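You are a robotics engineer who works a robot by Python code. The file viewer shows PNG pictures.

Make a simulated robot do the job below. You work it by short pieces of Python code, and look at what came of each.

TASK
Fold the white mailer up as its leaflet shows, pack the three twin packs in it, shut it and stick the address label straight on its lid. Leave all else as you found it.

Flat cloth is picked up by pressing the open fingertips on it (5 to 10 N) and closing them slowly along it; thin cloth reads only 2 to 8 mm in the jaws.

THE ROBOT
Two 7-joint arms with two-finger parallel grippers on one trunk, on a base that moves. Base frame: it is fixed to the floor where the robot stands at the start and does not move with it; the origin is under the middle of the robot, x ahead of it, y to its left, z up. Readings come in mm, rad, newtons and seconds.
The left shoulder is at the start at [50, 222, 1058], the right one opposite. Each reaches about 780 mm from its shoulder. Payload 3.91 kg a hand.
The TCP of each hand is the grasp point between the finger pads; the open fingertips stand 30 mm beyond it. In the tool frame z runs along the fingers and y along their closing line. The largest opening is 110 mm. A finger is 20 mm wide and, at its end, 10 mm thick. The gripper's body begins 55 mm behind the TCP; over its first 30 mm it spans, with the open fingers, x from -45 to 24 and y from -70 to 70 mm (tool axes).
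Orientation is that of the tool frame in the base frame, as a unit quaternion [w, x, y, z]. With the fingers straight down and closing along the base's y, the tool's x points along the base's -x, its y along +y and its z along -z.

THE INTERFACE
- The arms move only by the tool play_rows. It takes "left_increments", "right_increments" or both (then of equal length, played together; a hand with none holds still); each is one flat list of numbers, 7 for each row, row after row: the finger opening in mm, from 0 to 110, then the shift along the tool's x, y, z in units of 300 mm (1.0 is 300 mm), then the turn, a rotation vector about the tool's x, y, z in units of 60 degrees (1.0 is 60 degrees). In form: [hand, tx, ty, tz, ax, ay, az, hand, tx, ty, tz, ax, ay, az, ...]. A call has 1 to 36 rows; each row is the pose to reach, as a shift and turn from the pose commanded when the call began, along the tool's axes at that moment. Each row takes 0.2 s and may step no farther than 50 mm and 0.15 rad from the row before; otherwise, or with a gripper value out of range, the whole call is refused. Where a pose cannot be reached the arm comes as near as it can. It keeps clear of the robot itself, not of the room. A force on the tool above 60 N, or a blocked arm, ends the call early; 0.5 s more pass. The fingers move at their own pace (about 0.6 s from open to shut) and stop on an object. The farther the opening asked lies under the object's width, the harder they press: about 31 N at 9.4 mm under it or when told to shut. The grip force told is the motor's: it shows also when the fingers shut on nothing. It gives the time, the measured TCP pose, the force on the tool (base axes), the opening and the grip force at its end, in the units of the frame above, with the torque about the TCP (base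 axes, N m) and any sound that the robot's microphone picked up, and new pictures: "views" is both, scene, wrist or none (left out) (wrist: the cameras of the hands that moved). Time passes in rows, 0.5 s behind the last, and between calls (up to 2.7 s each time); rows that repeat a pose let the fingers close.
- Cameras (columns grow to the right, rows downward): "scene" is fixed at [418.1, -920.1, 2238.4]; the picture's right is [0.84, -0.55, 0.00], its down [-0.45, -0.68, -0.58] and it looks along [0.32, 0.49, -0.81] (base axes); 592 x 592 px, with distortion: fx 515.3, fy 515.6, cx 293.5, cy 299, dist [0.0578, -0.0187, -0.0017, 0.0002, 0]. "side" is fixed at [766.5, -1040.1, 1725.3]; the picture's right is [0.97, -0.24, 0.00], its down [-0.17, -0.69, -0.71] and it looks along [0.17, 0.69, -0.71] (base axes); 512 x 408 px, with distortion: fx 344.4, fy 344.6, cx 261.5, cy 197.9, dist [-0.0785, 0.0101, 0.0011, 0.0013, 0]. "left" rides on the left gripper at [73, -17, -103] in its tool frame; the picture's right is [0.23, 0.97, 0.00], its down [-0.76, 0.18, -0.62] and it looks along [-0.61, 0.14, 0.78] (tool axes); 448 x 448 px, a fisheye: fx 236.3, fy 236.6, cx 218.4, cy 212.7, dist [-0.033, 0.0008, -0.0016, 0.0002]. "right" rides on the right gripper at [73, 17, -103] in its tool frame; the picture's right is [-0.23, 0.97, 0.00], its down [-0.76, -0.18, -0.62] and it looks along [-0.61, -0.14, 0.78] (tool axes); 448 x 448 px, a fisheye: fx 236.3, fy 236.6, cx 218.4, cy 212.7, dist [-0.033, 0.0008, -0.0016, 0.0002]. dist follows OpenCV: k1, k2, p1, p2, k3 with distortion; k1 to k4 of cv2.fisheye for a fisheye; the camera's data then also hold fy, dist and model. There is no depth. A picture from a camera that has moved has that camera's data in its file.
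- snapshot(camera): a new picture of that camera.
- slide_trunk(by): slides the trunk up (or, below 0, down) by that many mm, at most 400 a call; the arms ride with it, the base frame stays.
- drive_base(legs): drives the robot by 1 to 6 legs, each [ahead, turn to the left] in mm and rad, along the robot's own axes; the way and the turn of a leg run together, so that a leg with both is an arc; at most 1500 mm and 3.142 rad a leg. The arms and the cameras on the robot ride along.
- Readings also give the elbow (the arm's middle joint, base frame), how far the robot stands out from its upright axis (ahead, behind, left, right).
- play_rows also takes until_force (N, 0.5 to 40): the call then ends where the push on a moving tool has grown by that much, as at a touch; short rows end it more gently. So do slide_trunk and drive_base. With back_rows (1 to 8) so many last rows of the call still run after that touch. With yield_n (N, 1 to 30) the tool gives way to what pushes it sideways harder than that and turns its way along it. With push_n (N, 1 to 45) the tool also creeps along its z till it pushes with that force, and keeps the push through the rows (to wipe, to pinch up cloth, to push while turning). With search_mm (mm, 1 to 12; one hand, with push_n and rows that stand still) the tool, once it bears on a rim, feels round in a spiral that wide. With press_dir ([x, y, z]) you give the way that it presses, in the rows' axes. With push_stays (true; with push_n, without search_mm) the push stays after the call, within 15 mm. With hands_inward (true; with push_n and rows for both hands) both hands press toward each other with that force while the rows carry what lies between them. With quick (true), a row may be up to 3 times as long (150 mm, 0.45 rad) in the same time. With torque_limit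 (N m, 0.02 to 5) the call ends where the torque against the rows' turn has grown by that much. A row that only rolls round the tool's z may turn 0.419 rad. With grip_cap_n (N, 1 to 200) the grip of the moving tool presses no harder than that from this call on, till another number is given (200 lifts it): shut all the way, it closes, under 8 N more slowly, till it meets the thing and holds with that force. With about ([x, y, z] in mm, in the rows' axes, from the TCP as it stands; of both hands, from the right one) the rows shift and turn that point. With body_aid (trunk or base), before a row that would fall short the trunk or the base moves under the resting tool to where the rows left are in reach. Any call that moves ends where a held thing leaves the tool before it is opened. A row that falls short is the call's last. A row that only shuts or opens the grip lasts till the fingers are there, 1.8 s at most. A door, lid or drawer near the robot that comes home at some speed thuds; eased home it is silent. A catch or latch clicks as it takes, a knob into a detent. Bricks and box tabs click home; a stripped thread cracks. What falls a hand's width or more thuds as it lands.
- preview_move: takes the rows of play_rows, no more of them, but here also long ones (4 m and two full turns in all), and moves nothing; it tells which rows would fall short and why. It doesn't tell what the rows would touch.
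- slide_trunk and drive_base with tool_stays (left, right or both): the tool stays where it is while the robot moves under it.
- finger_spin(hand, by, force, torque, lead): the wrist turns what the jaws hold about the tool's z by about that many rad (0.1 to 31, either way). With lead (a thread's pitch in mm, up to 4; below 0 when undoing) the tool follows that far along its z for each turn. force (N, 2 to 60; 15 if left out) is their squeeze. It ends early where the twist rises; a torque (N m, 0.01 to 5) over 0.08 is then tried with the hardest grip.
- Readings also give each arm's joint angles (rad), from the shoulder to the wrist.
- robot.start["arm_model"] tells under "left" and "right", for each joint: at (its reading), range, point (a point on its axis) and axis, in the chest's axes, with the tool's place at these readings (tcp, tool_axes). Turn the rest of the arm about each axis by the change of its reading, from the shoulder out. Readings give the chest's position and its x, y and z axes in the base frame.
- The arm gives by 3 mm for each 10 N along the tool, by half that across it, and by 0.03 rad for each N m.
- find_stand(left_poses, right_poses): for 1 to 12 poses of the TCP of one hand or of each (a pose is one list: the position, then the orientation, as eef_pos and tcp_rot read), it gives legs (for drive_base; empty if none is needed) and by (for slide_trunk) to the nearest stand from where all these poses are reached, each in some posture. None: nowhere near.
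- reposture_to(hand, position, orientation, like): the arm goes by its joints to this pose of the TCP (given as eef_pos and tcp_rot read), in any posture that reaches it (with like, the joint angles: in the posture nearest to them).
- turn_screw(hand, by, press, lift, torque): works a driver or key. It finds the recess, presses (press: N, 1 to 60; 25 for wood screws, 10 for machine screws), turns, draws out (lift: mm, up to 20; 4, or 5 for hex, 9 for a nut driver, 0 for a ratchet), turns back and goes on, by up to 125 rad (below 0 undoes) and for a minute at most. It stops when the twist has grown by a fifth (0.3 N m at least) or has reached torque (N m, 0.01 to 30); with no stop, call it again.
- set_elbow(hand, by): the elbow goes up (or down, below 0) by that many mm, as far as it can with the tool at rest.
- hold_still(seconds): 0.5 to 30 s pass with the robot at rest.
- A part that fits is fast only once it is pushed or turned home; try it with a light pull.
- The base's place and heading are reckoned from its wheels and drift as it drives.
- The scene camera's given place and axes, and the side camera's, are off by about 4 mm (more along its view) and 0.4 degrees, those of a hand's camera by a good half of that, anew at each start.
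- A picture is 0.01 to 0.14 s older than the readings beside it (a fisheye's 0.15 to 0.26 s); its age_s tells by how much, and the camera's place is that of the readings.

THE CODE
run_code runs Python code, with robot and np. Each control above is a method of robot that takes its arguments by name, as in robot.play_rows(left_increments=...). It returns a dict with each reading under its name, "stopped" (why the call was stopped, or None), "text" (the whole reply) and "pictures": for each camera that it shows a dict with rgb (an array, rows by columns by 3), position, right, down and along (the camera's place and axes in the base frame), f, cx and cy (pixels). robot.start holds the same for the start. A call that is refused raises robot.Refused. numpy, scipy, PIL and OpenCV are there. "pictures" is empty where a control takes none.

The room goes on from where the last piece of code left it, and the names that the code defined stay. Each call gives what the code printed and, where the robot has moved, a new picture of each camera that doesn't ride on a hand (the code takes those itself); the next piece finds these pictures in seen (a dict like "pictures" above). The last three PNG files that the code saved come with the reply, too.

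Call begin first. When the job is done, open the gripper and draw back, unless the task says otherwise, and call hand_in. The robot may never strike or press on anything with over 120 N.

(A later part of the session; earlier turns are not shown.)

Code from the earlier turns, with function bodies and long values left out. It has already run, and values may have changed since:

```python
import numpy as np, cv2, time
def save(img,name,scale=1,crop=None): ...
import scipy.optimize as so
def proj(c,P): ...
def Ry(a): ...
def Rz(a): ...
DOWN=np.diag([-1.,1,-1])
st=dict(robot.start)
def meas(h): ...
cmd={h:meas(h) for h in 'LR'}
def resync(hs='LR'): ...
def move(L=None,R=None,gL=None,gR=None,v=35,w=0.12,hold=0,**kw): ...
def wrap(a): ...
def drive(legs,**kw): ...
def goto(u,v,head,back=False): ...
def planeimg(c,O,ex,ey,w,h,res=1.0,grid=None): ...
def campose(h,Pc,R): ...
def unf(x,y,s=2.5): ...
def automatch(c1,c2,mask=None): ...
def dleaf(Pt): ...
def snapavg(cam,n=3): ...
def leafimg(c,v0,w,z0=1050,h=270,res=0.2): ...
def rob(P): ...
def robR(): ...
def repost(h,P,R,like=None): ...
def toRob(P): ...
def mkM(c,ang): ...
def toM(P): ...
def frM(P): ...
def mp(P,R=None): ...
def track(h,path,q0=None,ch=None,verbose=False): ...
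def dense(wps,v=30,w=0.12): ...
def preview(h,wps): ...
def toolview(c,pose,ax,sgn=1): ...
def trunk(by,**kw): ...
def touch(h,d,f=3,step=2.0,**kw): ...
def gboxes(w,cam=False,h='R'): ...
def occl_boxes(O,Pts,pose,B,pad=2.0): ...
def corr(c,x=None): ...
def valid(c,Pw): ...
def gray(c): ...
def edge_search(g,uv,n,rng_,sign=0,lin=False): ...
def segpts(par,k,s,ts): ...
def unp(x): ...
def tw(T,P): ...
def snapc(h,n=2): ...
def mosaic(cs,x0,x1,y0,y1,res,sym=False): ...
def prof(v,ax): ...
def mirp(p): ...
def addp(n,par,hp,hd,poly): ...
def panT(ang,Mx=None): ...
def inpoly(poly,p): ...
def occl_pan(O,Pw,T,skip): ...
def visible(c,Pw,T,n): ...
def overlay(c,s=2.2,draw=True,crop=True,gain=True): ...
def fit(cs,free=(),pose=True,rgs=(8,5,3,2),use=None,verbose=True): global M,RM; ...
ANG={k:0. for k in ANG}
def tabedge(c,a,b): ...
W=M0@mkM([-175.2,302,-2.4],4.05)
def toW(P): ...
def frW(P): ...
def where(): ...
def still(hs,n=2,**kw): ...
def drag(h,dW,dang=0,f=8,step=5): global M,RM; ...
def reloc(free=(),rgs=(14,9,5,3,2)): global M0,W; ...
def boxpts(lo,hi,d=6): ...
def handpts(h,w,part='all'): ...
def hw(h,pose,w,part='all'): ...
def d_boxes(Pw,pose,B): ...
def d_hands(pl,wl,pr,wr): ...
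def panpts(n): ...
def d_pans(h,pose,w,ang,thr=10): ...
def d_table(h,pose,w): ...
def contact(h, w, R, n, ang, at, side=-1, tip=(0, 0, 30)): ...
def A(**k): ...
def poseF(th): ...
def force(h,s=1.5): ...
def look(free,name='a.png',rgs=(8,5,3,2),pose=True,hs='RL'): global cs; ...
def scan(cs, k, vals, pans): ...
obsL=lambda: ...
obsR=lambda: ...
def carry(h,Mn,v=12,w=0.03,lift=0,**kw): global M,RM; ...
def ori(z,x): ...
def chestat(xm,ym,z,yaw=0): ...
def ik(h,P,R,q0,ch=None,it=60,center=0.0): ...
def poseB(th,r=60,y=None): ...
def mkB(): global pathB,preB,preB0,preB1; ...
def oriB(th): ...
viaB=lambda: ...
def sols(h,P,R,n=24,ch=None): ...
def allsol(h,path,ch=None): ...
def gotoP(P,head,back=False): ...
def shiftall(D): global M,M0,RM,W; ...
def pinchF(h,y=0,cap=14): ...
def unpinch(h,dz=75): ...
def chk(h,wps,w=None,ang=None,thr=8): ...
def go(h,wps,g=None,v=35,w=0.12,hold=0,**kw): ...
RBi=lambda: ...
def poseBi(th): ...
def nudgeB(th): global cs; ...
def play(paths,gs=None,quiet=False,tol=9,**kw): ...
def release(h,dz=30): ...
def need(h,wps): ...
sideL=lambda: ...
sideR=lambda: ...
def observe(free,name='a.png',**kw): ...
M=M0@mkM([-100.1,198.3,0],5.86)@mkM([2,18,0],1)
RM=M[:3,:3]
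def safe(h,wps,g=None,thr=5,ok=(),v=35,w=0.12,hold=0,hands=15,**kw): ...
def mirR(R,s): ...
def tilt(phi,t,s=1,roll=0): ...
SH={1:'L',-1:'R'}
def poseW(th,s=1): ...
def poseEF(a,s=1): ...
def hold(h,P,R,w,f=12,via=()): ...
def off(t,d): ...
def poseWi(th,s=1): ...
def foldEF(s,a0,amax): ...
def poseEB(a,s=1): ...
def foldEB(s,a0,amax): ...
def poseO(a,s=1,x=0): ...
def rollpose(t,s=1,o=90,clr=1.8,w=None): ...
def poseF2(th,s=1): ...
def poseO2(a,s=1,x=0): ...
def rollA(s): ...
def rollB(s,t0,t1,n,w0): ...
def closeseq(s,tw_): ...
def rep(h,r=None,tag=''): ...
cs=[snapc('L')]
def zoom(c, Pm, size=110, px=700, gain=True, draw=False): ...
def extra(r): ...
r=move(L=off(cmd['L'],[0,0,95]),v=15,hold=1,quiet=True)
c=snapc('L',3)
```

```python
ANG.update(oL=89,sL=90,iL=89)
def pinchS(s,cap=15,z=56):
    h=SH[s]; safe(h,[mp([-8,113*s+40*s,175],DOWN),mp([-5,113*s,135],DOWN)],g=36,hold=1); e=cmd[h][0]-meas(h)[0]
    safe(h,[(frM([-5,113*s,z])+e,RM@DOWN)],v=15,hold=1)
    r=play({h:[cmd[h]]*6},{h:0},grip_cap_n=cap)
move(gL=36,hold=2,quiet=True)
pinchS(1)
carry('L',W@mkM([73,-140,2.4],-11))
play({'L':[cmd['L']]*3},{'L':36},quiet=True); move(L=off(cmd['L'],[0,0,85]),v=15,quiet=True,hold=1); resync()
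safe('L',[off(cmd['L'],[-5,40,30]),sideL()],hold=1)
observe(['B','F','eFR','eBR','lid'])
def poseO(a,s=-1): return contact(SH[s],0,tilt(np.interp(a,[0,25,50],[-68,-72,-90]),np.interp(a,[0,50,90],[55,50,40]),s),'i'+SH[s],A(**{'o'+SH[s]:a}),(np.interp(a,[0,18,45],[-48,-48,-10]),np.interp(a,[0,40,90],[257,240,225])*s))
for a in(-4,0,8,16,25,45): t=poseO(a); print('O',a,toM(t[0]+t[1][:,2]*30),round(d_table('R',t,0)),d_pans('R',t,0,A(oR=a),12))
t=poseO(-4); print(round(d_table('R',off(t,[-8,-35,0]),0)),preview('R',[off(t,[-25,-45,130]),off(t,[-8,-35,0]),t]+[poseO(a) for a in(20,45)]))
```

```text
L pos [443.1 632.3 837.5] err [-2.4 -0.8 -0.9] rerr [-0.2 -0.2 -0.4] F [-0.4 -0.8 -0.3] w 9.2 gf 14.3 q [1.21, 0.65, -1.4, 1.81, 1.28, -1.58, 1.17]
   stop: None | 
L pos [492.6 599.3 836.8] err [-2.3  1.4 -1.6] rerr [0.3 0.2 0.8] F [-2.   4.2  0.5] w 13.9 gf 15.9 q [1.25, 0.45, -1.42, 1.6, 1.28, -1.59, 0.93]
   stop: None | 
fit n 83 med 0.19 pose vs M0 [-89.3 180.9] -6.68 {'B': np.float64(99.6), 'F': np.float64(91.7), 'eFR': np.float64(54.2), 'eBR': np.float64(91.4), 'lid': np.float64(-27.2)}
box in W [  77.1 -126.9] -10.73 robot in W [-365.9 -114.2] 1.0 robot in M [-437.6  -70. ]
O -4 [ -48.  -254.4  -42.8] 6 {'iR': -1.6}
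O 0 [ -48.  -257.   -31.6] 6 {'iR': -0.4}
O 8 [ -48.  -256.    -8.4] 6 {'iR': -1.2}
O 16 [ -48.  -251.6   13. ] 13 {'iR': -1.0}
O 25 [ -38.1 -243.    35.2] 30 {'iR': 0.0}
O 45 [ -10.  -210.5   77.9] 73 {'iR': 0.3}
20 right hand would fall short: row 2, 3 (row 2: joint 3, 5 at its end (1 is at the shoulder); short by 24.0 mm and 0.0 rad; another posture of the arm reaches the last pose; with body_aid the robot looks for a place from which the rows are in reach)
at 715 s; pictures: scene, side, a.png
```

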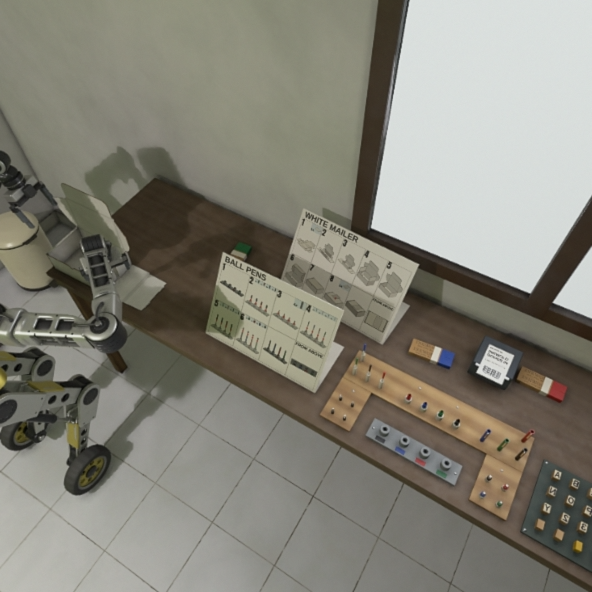

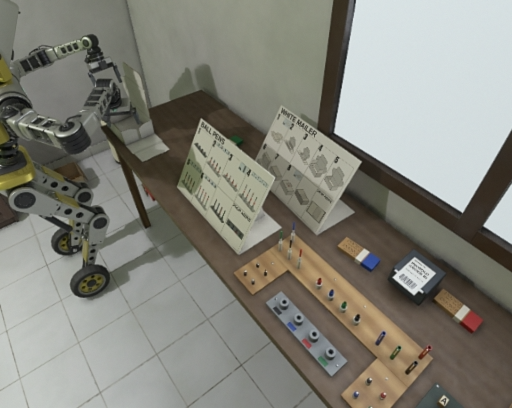

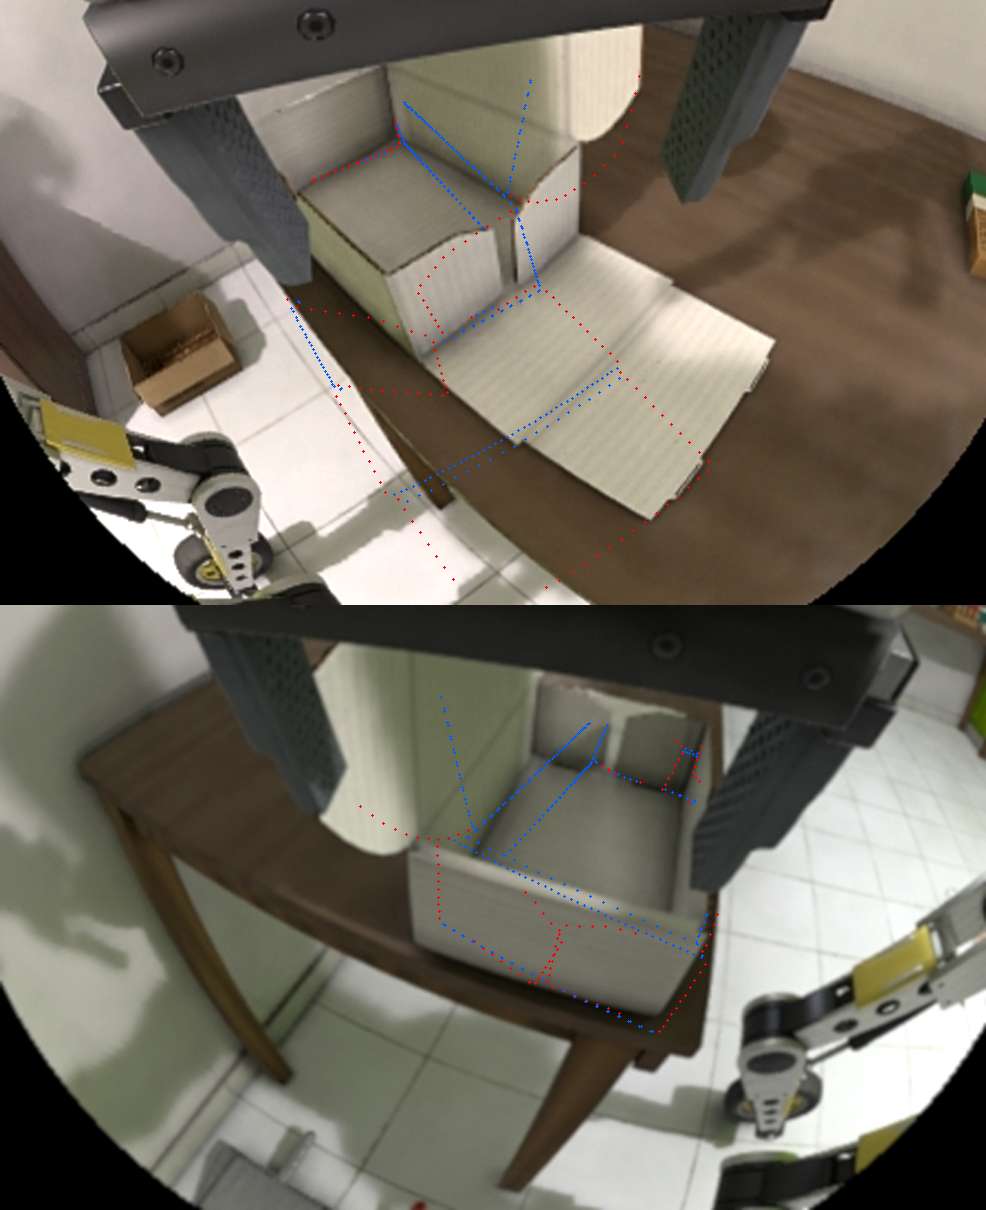

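```python
ANG.update(B=88.4,F=88,eFR=86,eBR=83,lid=-1)
def pose_from(obs,free=()):
    # obs: (camera, pixel in overlay picture, panel, flat xy)
    global M,RM
    def res(x):
        T=panT(ANG,M@mkM([x[0],x[1],0],x[2])); return np.concatenate([proj(c,tw(T[n],np.array([[*p_,-1.]])))[0]-uv for c,uv,n,p_ in obs])
    s=so.least_squares(res,np.zeros(3)); M=M@mkM([s.x[0],s.x[1],0],s.x[2]); RM=M[:3,:3]; print('manual fit',s.fun); where()
def ov(x,y,k=0,s=2.2):
    Wd=int(round(448*s)); Hh=int(275*s); y=y-k*Hh; return np.array([(Wd-1-x+.5)/s-.5,(Hh-1-y+.5)/s-.5])
pose_from([(cs[0],ov(774,342),'iR',(67.7,-276)),(cs[0],ov(651,520),'iR',(-67.7,-276)),(cs[0],ov(388,272),'F',(-151,-112)),(cs[1],ov(659,1015,1),'oL',(-74.5,115.3))])
fit(cs,['B','F','eFR','eBR','oL','lid'],rgs=(6,4,3,2)); where()
save(np.vstack([overlay(c) for c in cs]),'a.png'); save(zoom(cs[1],[0,115,20],200,900),'b.png')
```

```text
manual fit [-0.5  0.6 -0.2  0.3  1.4 -0.6  0.5  0.6]
box in W [ 106.5 -125.4] 2.23 robot in W [-365.9 -114.2] 1.0 robot in M [-471.6   29.6]
fit n 218 med 0.36 pose vs M0 [-59.9 184.3] 6.08 {'B': np.float64(89.2), 'F': np.float64(86.9), 'eFR': np.float64(86.5), 'eBR': np.float64(83.1), 'oL': np.float64(86.1), 'lid': np.float64(-3.3)}
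box in W [ 106.7 -125.6] 2.03 robot in W [-365.9 -114.2] 1.0 robot in M [-471.9   28.1]
at 715 s; pictures: a.png, b.png
```

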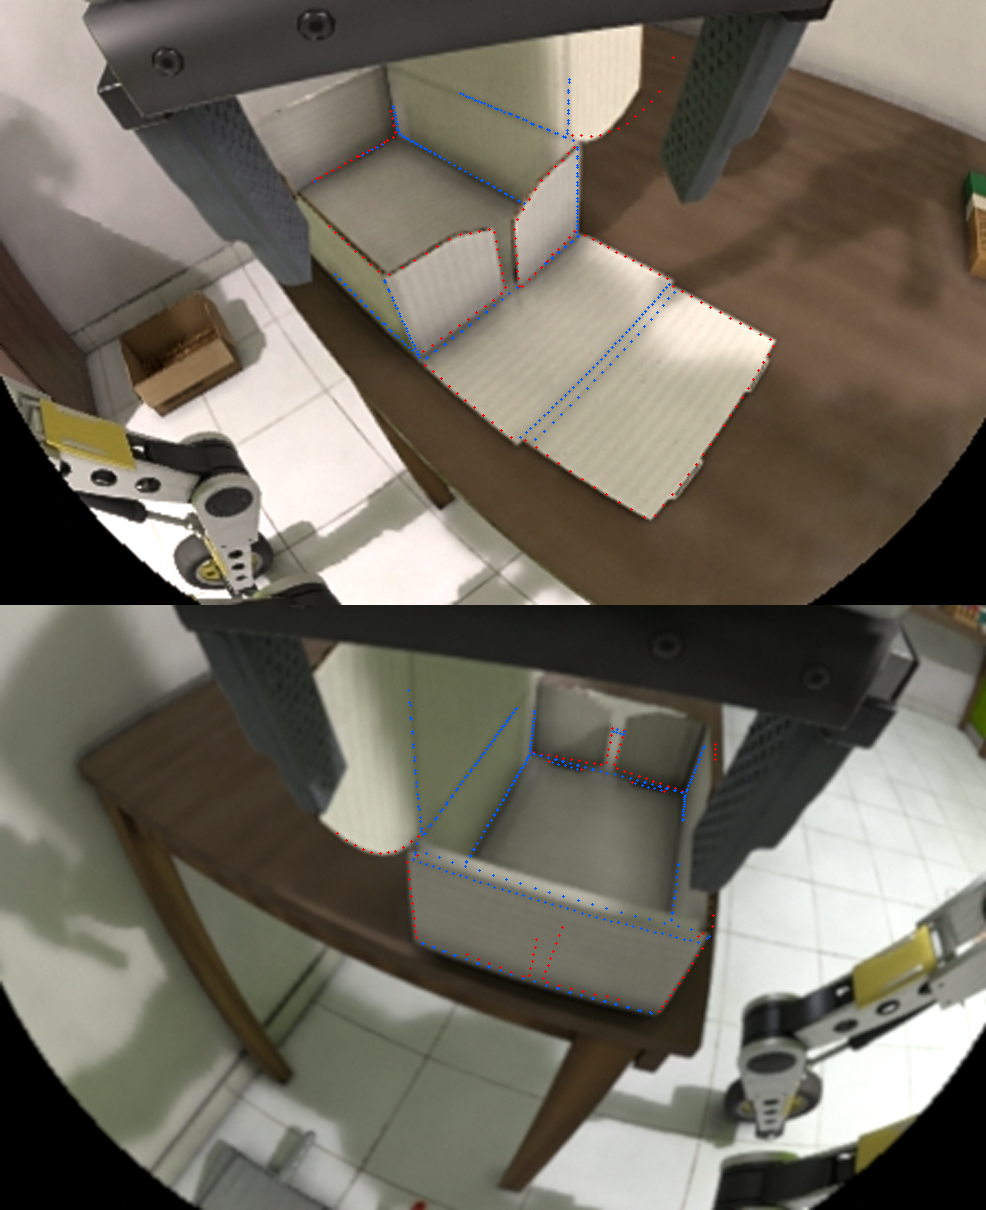

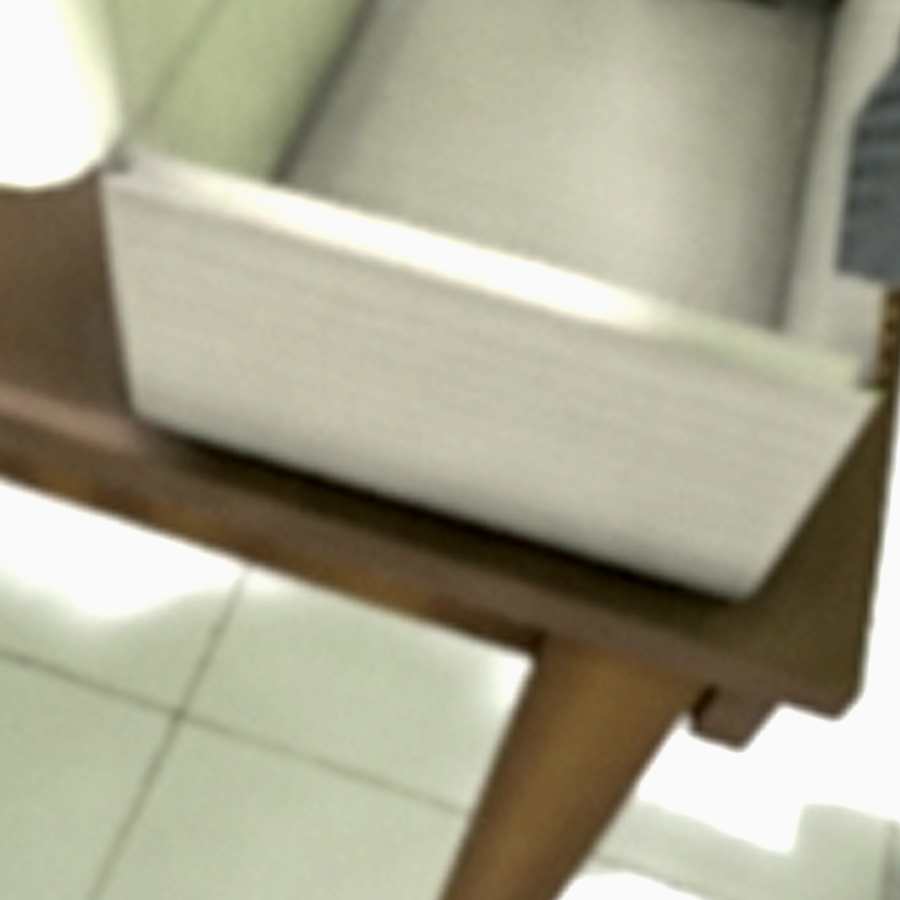

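```python
ANG.update(oL=88,lid=-1)
move(gR=30,hold=2,quiet=True)
safe('R',[mp([-76,-150,175],Rz(90)@DOWN),mp([-76,-25,140],Rz(90)@DOWN)])
pinchF('R',-25,cap=22)
carry('R',W@mkM([70,-140,2.4],-11),lift=0.5,v=8,w=0.02)
play({'R':[cmd['R']]*3},{'R':30},quiet=True); move(R=off(cmd['R'],[0,0,80]),v=15,quiet=True,hold=1); resync()
look(['F'],None,rgs=(12,8,5,3,2)); where()
safe('R',[off(cmd['R'],[0,-120,30]),sideR()],hold=1); safe('L',[sideL()])
observe(['B','F','eFR','eBR','lid'])
```

```text
R pos [487.  456.6 842.3] err [-0.3 -2.7 -1. ] rerr [ 0.  -0.2 -0.5] F [-0.6  0.   0.2] w 2.4 gf 19.2 q [1.53, 0.4, -1.8, 1.81, 1.48, -1.34, -0.16]
   stop: None | 
R pos [447.4 445.1 843.6] err [-0.8 -1.2 -0.2] rerr [ 0.  -0.2 -0.1] F [-0.3  1.2 -0.3] w 2.4 gf 18.9 q [1.52, 0.4, -1.81, 1.95, 1.43, -1.35, 0.21]
   stop: None | 
fit n 166 med 0.36 pose vs M0 [-98.4 167.9] -6.64 {'F': np.float64(88.0)}
box in W [  67.2 -139.2] -10.69 robot in W [-365.9 -114.3] 1.0 robot in M [-430.2  -55.9]
fit n 166 med 0.19 pose vs M0 [-99.4 166.5] -6.45 {'B': np.float64(87.8), 'F': np.float64(87.2), 'eFR': np.float64(86.5), 'eBR': np.float64(83.7), 'lid': np.float64(-4.7)}
box in W [  66.  -140.5] -10.5 robot in W [-365.9 -114.3] 1.0 robot in M [-429.4  -52.9]
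at 736 s; pictures: scene, side, a.png
```

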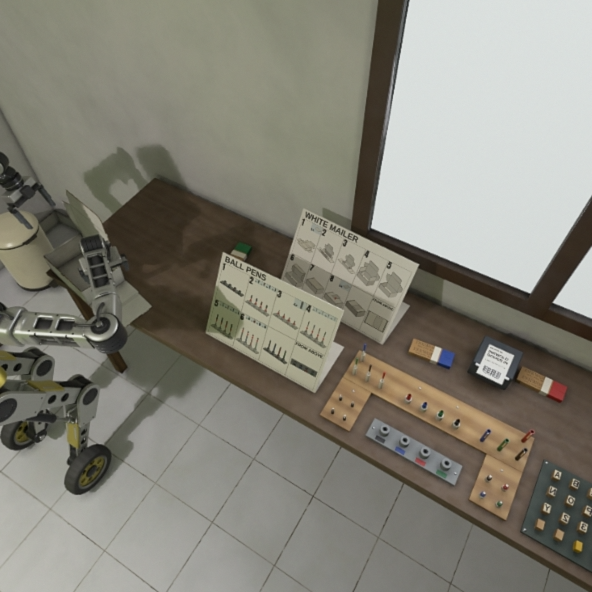

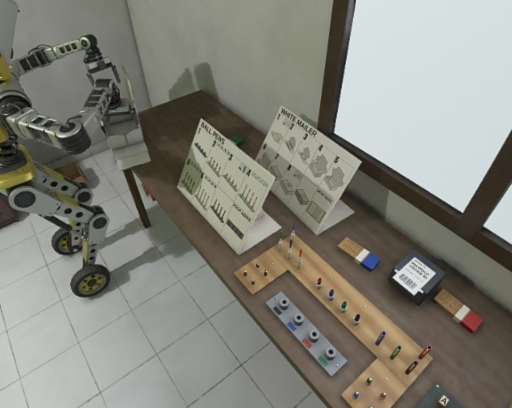

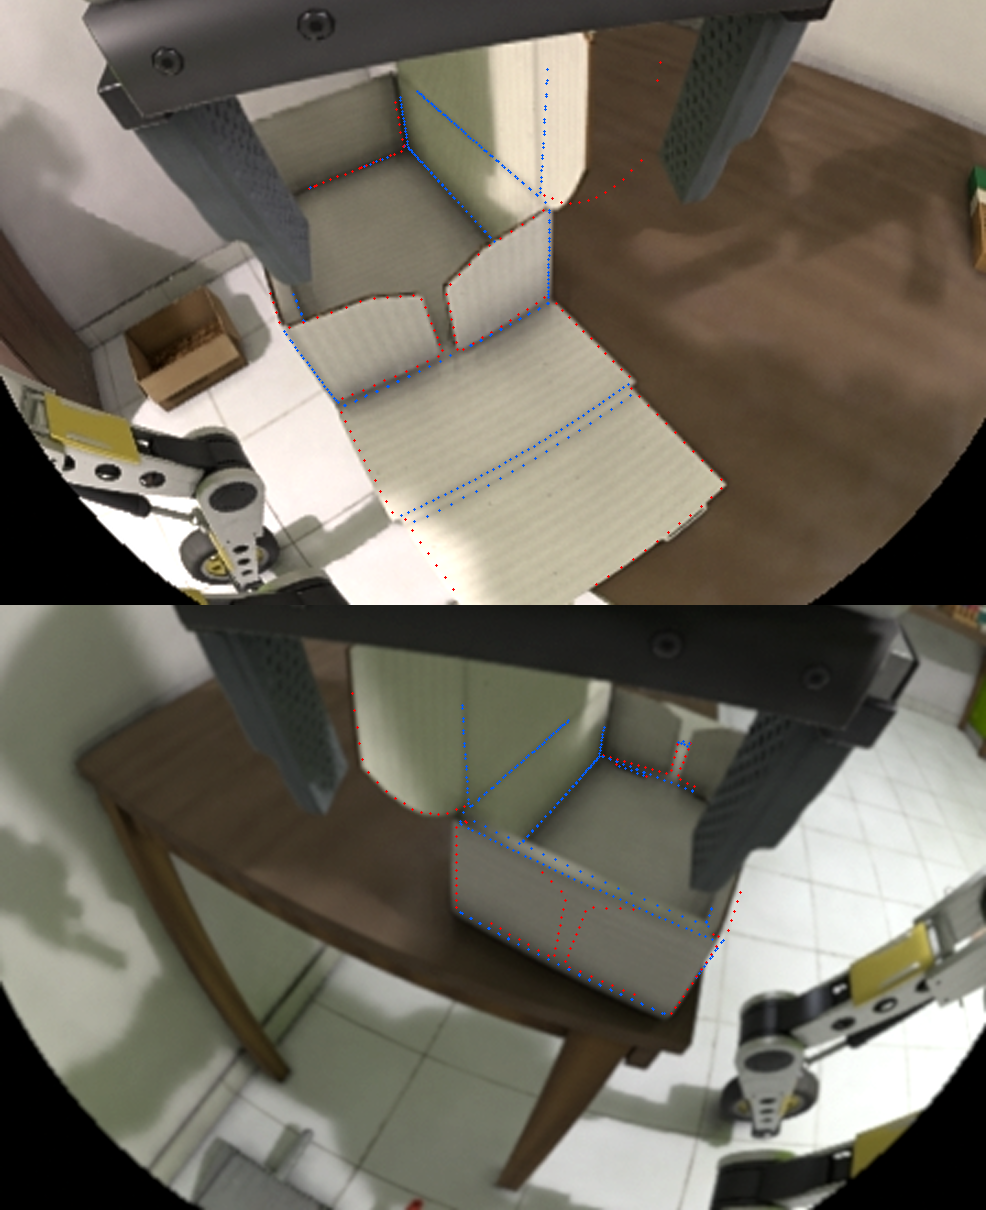

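```python
ANG.update(lid=-2)
scan(cs[:1],'wR',np.arange(0,50,2.),['wR']); fit(cs,['wR','lid','B','wL'],rgs=(5,3,2))
sideL=lambda: campose('L',frM([-75,310,270]),RM@Rz(-65)@Ry(-20)@DOWN); sideR=lambda: campose('R',frM([-75,-310,270]),RM@Rz(65)@Ry(-20)@DOWN)
save(np.vstack([overlay(c) for c in cs]),'a.png')
print(d_pans('R',cmd['R'],110,ANG,40))
```

```text
scan wR [(22.0, 0.037), (24.0, 0.033), (20.0, 0.027), (36.0, 0.019)]
fit n 183 med 0.2 pose vs M0 [-99.4 166.5] -6.45 {'wR': np.float64(22.9), 'lid': np.float64(-2.5), 'B': np.float64(87.8), 'wL': np.float64(-2.6)}
{'wR': 28.7}
at 736 s; pictures: a.png
```

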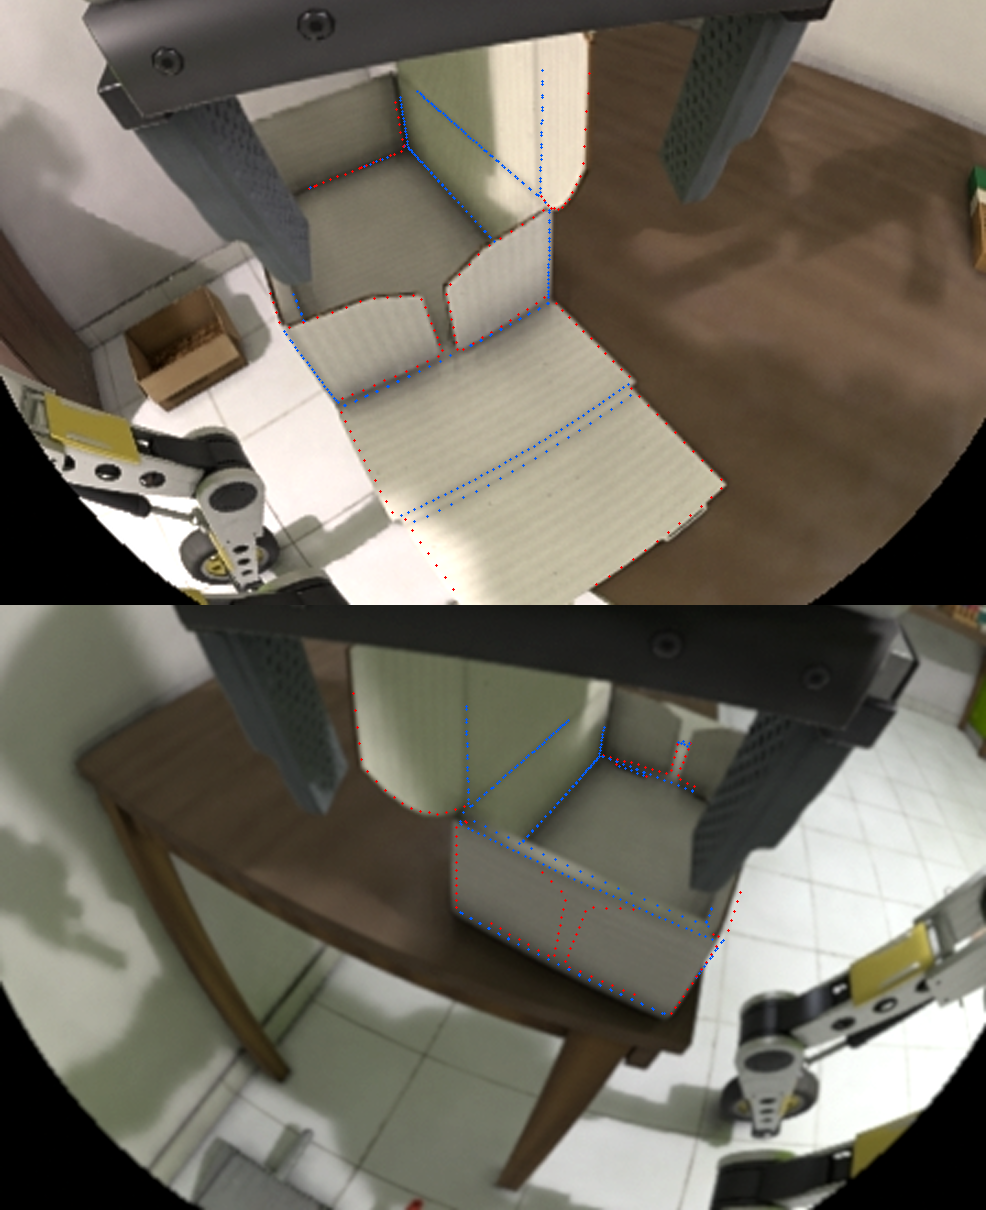

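```python
ANG.update(wL=0)
move(gL=60,gR=0,hold=2,quiet=True,grip_cap_n=200); resync()
safe('R',[sideR()])
hold('L',[-12,45],Rz(-90)@DOWN,60,f=22,via=[mp([-25,190,165],Rz(-90)@DOWN)])
def poseWb(a,s=-1): return contact(SH[s],0,tilt(-40,55,s),'w'+SH[s],A(**{'w'+SH[s]:a}),(232,158*s),side=1)
t=poseWb(36); print(d_pans('R',t,0,ANG,15),d_pans('R',poseWb(-15),0,A(wR=-15),15),d_hands(cmd['L'],60,t,0))
safe('R',[off(t,[-25,-30,10]),t],v=25,hold=1)
def pushW(a):
    play({'R':[poseWb(x) for x in np.linspace(30,a,12)]},quiet=True); print(force('R',0.5)[0]); 
    play({'R':[poseWb(x) for x in np.linspace(a,36,10)]},quiet=True)
    safe('R',[off(t,[-25,-30,10]),sideR()],g=110,v=25,hold=2); resync('R')
    cs=[snapc('R')]; scan(cs,'wR',np.arange(-10,30,2.),['wR']); fit(cs,['wR','lid','B'],rgs=(5,3,2),pose=False); save(overlay(cs[0]),'a.png')
pushW(-16)
```

```text
hold z 29.8 [-11.   45.   29.5] [-5.1, 3.0, 23.1]
{'wR': 11.9} {'wR': 1.6} 139.7943353281484
[-0.2 -0.3 -0.4]
Traceback (most recent call last):
  File "code95", line 14, in <module>
    pushW(-16)
    ~~~~~^^^^^
  File "code95", line 12, in pushW
    safe('R',[off(t,[-25,-30,10]),sideR()],g=110,v=25,hold=2); resync('R')
    ~~~~^^^^^^^^^^^^^^^^^^^^^^^^^^^^^^^^^^^^^^^^^^^^^^^^^^^^^
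  File "code65", line 18, in safe
    need(h,wps); kw.setdefault('quiet',True)
    ~~~~^^^^^^^
  File "code61", line 16, in need
    if 'every row is in reach' not in t: raise RuntimeError(t)
                                         ^^^^^^^^^^^^^^^^^^^^^
RuntimeError: right hand would fall short: row 1 (row 1: joint 4 at its end (1 is at the shoulder); short by 4.0 mm and 0.0 rad; another posture of the arm reaches the last pose; with body_aid the robot looks for a place from which the rows are in reach)
at 754 s; pictures: scene, side
```

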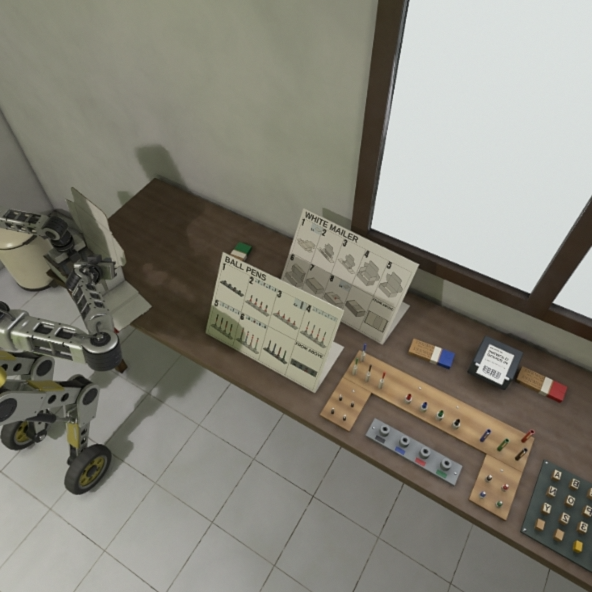

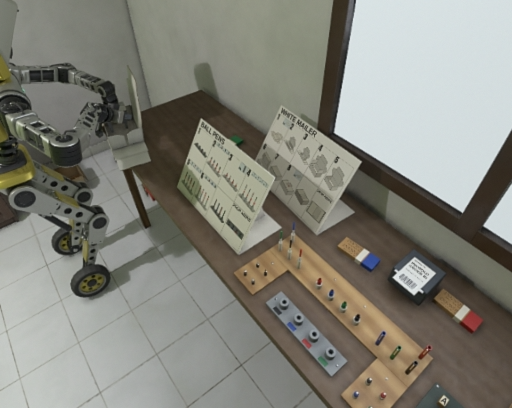

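```python
c1=snapc('R')
safe('R',[off(cmd['R'],[0,-50,0]),sideR()],v=25,hold=1); move(gR=110,hold=3,quiet=True); resync('R')
cs=[snapc('R'),c1]; scan(cs,'wR',np.arange(-10,30,2.),['wR']); fit(cs,['wR','lid','B'],rgs=(5,3,2),pose=False); save(np.vstack([overlay(c) for c in cs]),'a.png')
```

```text
Traceback (most recent call last):
  File "code96", line 3, in <module>
    safe('R',[off(cmd['R'],[0,-50,0]),sideR()],v=25,hold=1); move(gR=110,hold=3,quiet=True); resync('R')
    ~~~~^^^^^^^^^^^^^^^^^^^^^^^^^^^^^^^^^^^^^^^^^^^^^^^^^^^
  File "code65", line 17, in safe
    if o or dh<hands: raise RuntimeError('clearance %s w=%s %s hands %.0f'%(h,w_,o,dh))
                      ^^^^^^^^^^^^^^^^^^^^^^^^^^^^^^^^^^^^^^^^^^^^^^^^^^^^^^^^^^^^^^^^^
RuntimeError: clearance R w=0 {'wR': 3.9} hands 149
at 754 s; pictures: none, as the robot has not moved
```

```python
cs=[c1]; scan(cs,'wR',np.arange(-10,30,2.),['wR']); fit(cs,['wR','lid'],rgs=(5,3,2),pose=False)
safe('R',[off(cmd['R'],[-8,-25,-8]),off(cmd['R'],[-15,-60,-10]),sideR()],v=25,hold=1); move(gR=110,hold=3,quiet=True); resync('R')
cs=[snapc('R'),c1]; scan(cs,'wR',np.arange(-10,30,2.),['wR']); fit(cs,['wR','lid','B'],rgs=(5,3,2),pose=False); save(np.vstack([overlay(c) for c in cs]),'a.png')
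```

```text
scan wR [(20.0, 0.02), (-4.0, 0.019), (-2.0, 0.019), (0.0, 0.019)]
fit n 30 med 0.42 pose vs M0 [-99.4 166.5] -6.45 {'wR': np.float64(19.7), 'lid': np.float64(-5.4)}
scan wR [(0.0, 0.031), (2.0, 0.031), (4.0, 0.03), (-2.0, 0.026)]
fit n 172 med 0.38 pose vs M0 [-99.4 166.5] -6.45 {'wR': np.float64(3.2), 'lid': np.float64(-2.4), 'B': np.float64(85.7)}
at 758 s; pictures: scene, side, a.png
```

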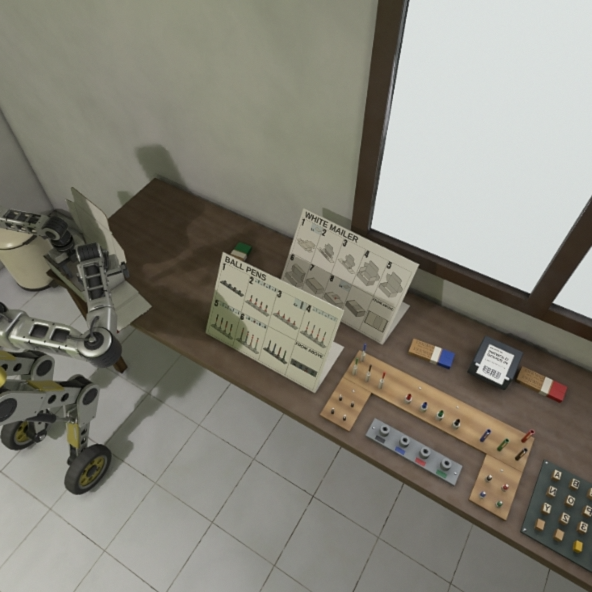

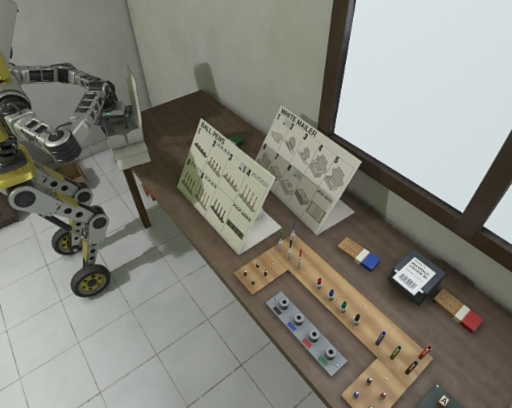

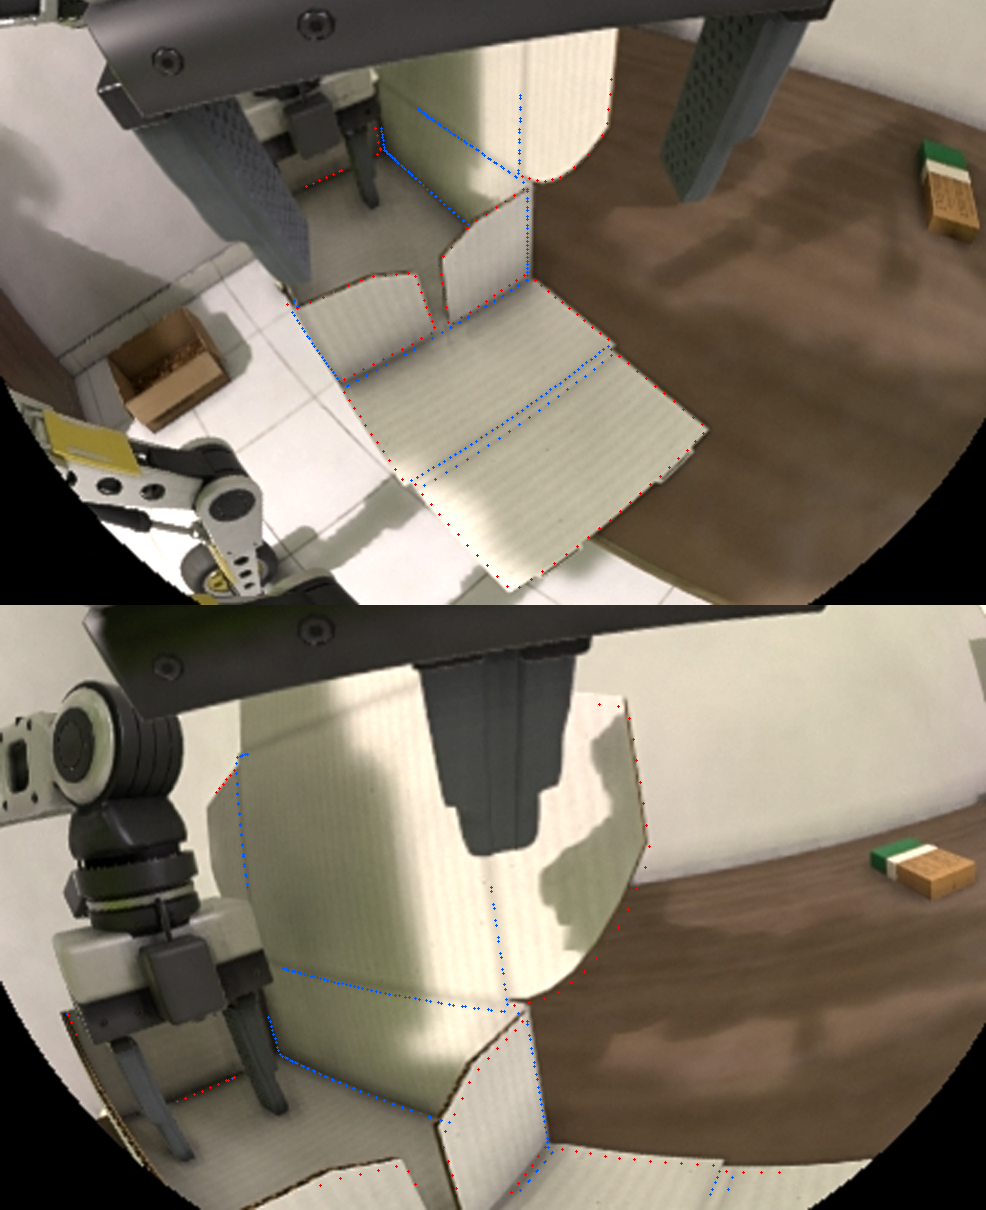

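```python
def mkO(phi,tl_,roll,x0=-52):
    return lambda a,s=-1: contact(SH[s],0,tilt(np.interp(a,[0,20,50],[phi,phi,-90]),np.interp(a,[0,50,90],[tl_,50,40]),s,np.interp(a,[15,50],[roll,0])),'i'+SH[s],A(**{'o'+SH[s]:a}),(np.interp(a,[0,18,45],[x0,x0,-15]),np.interp(a,[0,40,90],[260,240,225])*s))
for phi,tl_,roll in((-75,50,0),(-85,50,0),(-85,45,0),(-80,50,40),(-80,50,-40),(-90,55,-60),(-90,55,60)):
    f=mkO(phi,tl_,roll); t=f(-4); wp=[off(t,[-10,-40,150]),off(t,[-4,-32,0]),t]+[f(a) for a in(0,10,20,35,50)]
    print(phi,tl_,roll,[round(d_table('R',x,0)) for x in wp[1:6]],d_pans('R',f(0),0,ANG,5),track('R',dense([cmd['R']]+wp))[0],preview('R',wp)[:110])
```

```text
-75 50 0 [23, 14, 19, 21, 28] {'iR': -1.2} [0.15, 0.13, 0.01] every row is in reach
-85 50 0 [9, 0, 10, 22, 28] {'iR': -0.9} [0.0, 0.0, 0.14] every row is in reach
-85 45 0 [8, 0, 14, 21, 27] {'iR': -1.4} [0.0, 0.0, 0.25] every row is in reach
-80 50 40 [21, 16, 20, 19, 26] {'iR': -1.0} [0.0, 0.0, 0.03] every row is in reach
-80 50 -40 [14, 4, 8, 19, 27] {'iR': -0.5} [0.0, 0.0, 0.04] every row is in reach
-90 55 -60 [10, 1, 1, 16, 26] {'iR': -0.8} [0.0, 0.0, 0.04] every row is in reach
-90 55 60 [0, 0, 0, 3, 24] {'iR': -0.7} [4.8, 2.02, 0.01] every row is in reach
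at 758 s; pictures: scene, side
```

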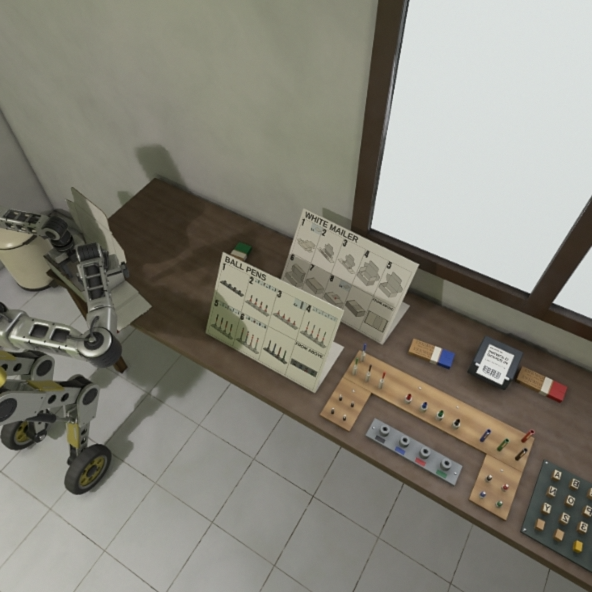

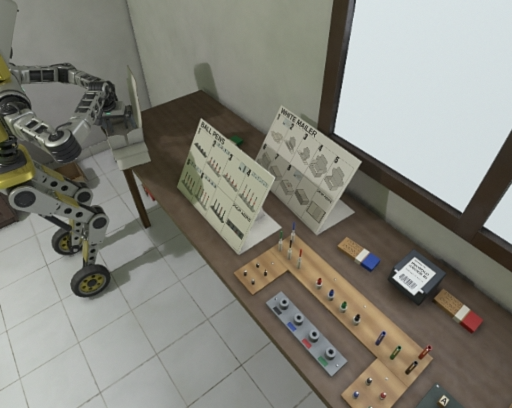

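```python
poseO=mkO(-75,50,0); t=poseO(-4)
move(gR=0,hold=3,quiet=True)
safe('R',[off(t,[-10,-40,150]),off(t,[-5,-32,40])],v=25)
safe('R',[off(t,[-4,-32,0]),t],v=8,hold=1,until_force=6,quiet=False)
f0=force('R',0.5)[0]
play({'R':[poseO(a) for a in np.linspace(-2,58,28)]}); print(force('R',0.5)[0]-f0); ANG.update(oR=50,iR=17)
look(['oR','iR'],'b.png',pose=False)
```

```text
R pos [518.2 199.7 760. ] err [-0.6  0.3  1.5] rerr [-0.1 -0.1 -0.1] F [ 0.   0.5 -1. ] w 0.4 gf 23.6 q [1.34, 1.5, -2.24, 1.92, 2.85, -0.38, -2.04]
   stop: None | 
R pos [545.3 277.1 897.9] err [-0.2  0.4  1. ] rerr [ 0.1 -0.1 -0.1] F [ 0.9 -1.4 -0.2] w 0.4 gf 23.6 q [1.55, 1.44, -1.88, 2.03, 2.23, -0.78, -1.2]
   stop: None | 
[ 0.4 -1.3 -0.2]
fit n 23 med 0.26 pose vs M0 [-99.4 166.5] -6.45 {'oR': np.float64(51.5), 'iR': np.float64(11.6)}
at 773 s; pictures: scene, side, b.png
```

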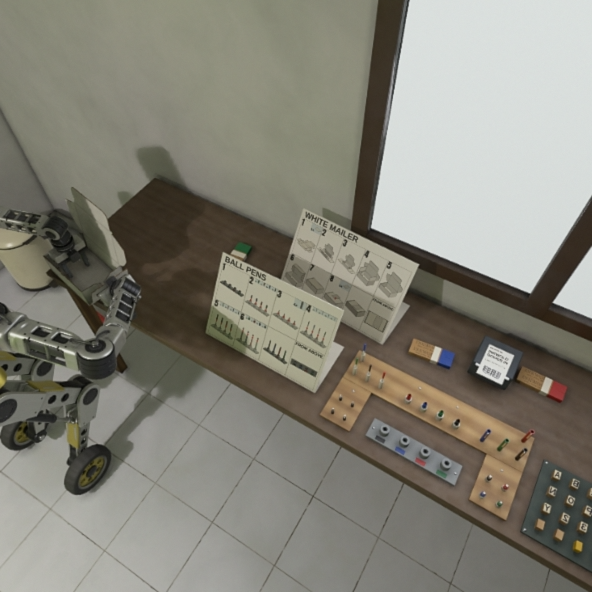

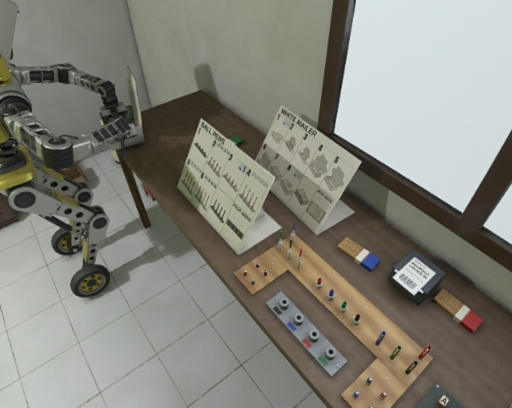

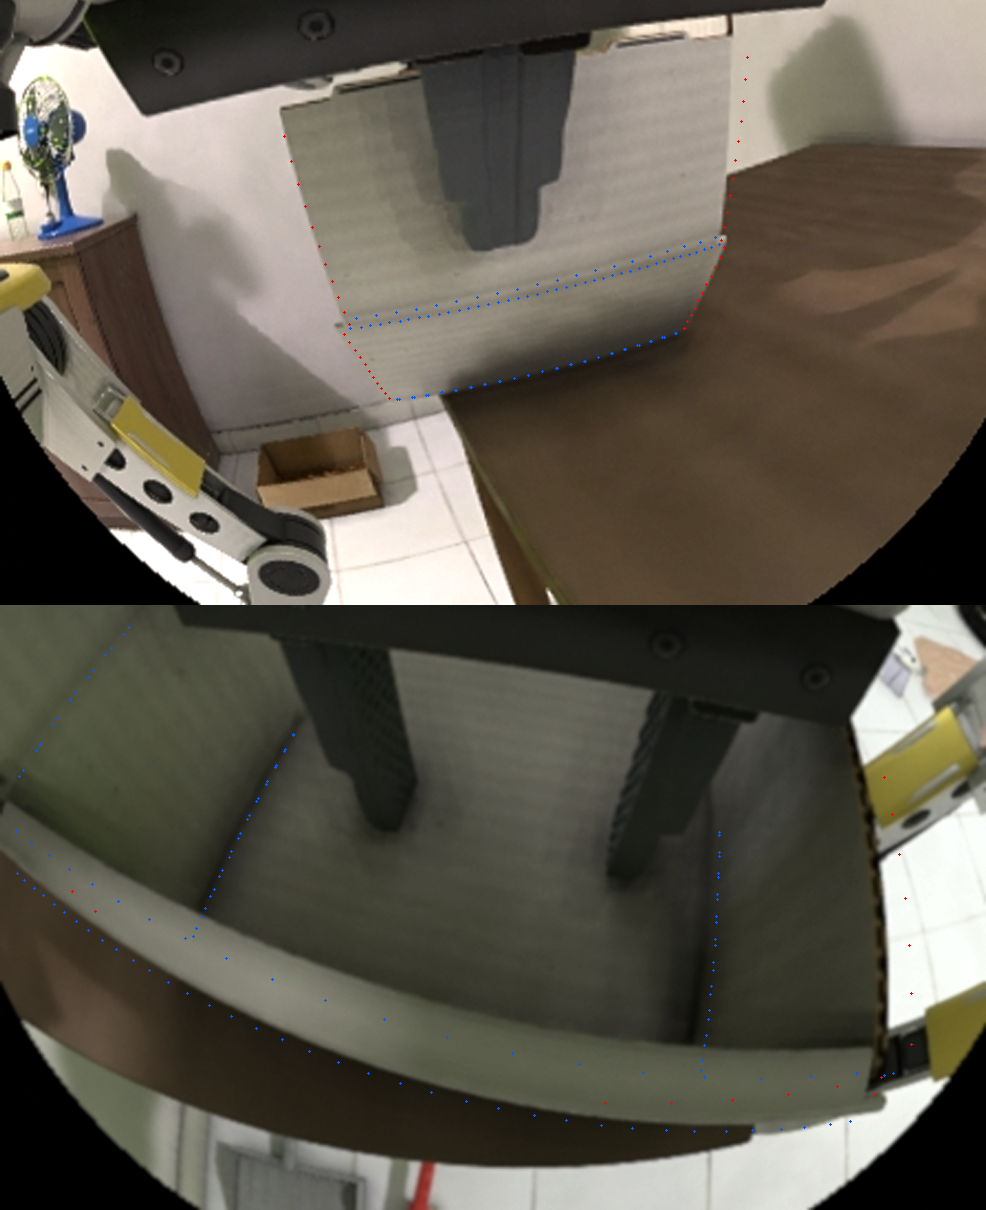

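```python
s=-1
print([round(d_table('R',poseO2(a,s),0)) for a in(50,60,89)],d_pans('R',poseO2(50,s),0,A(oR=50,iR=8),8))
need('R',[poseO2(50,s),poseO2(90,s)])
go('R',[poseO2(49,s)],v=8,quiet=True)
play({'R':[poseO2(a,s) for a in np.linspace(52,85,14)]}); print(force('R',0.5)[0]-f0)
r=play({'R':[poseO2(a,s) for a in np.linspace(85.5,91,8)]},until_force=3); print(force('R',0.5)[0]-f0,toM(meas('R')[0]+meas('R')[1][:,2]*30),toM(poseO2(90,s)[0]+poseO2(90,s)[1][:,2]*30))
ANG.update(oR=57,iR=5,sR=5)
play({'R':[poseO2(a,s) for a in np.linspace(88,50,12)]},quiet=True)
go('R',[off(cmd['R'],[0,-70,0]),off(cmd['R'],[0,-120,70])],v=20,quiet=True)
vw=campose('R',frM([-120,-255,280]),RM@Rz(35)@Ry(-10)@DOWN)
safe('R',[off(vw,[0,-50,0]),vw],g=66,hold=2); resync('R')
cs=[snapc('R')]; scan(cs,'oR',np.arange(44,80,2.),['oR','iR']); fit(cs,['oR','iR','F','B','eFR','eBR'])
save(overlay(cs[0]),'a.png')
```

```text
[22, 36, 54] {'oR': 0.4, 'sR': 4.2, 'iR': 6.1, 'iR/body': 4.2}
R pos [546.5 336.1 861.4] err [-0.9 -0.9  0.7] rerr [ 0.  -0.1 -0.1] F [ 0.3 -1.3  0.5] w 0.4 gf 23.4 q [1.52, 1.21, -1.97, 1.96, 2.24, -0.57, -1.18]
   stop: None | 
[ 0.8 -0.8  0.4]
R pos [545.3 343.3 863.8] err [-0.5 -0.8  1.6] rerr [-0.3 -0.2 -0.2] F [ 0.  -1.3 -1.7] w 0.4 gf 23.7 q [1.55, 1.18, -1.99, 1.97, 2.17, -0.56, -1.1]
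   stop: None | 
[ 1.5 -1.2  0.5] [  -0.7 -122.7   61.3] [   0.  -123.1   59.6]
scan oR [(52.0, 0.037), (54.0, 0.031), (56.0, 0.028), (66.0, 0.027)]
fit n 137 med 0.19 pose vs M0 [-100.4  166.6] -6.43 {'oR': np.float64(58.5), 'iR': np.float64(-8.4), 'F': np.float64(88.4), 'B': np.float64(86.8), 'eFR': np.float64(79.2), 'eBR': np.float64(81.8)}
at 789 s; pictures: scene, side, a.png
```

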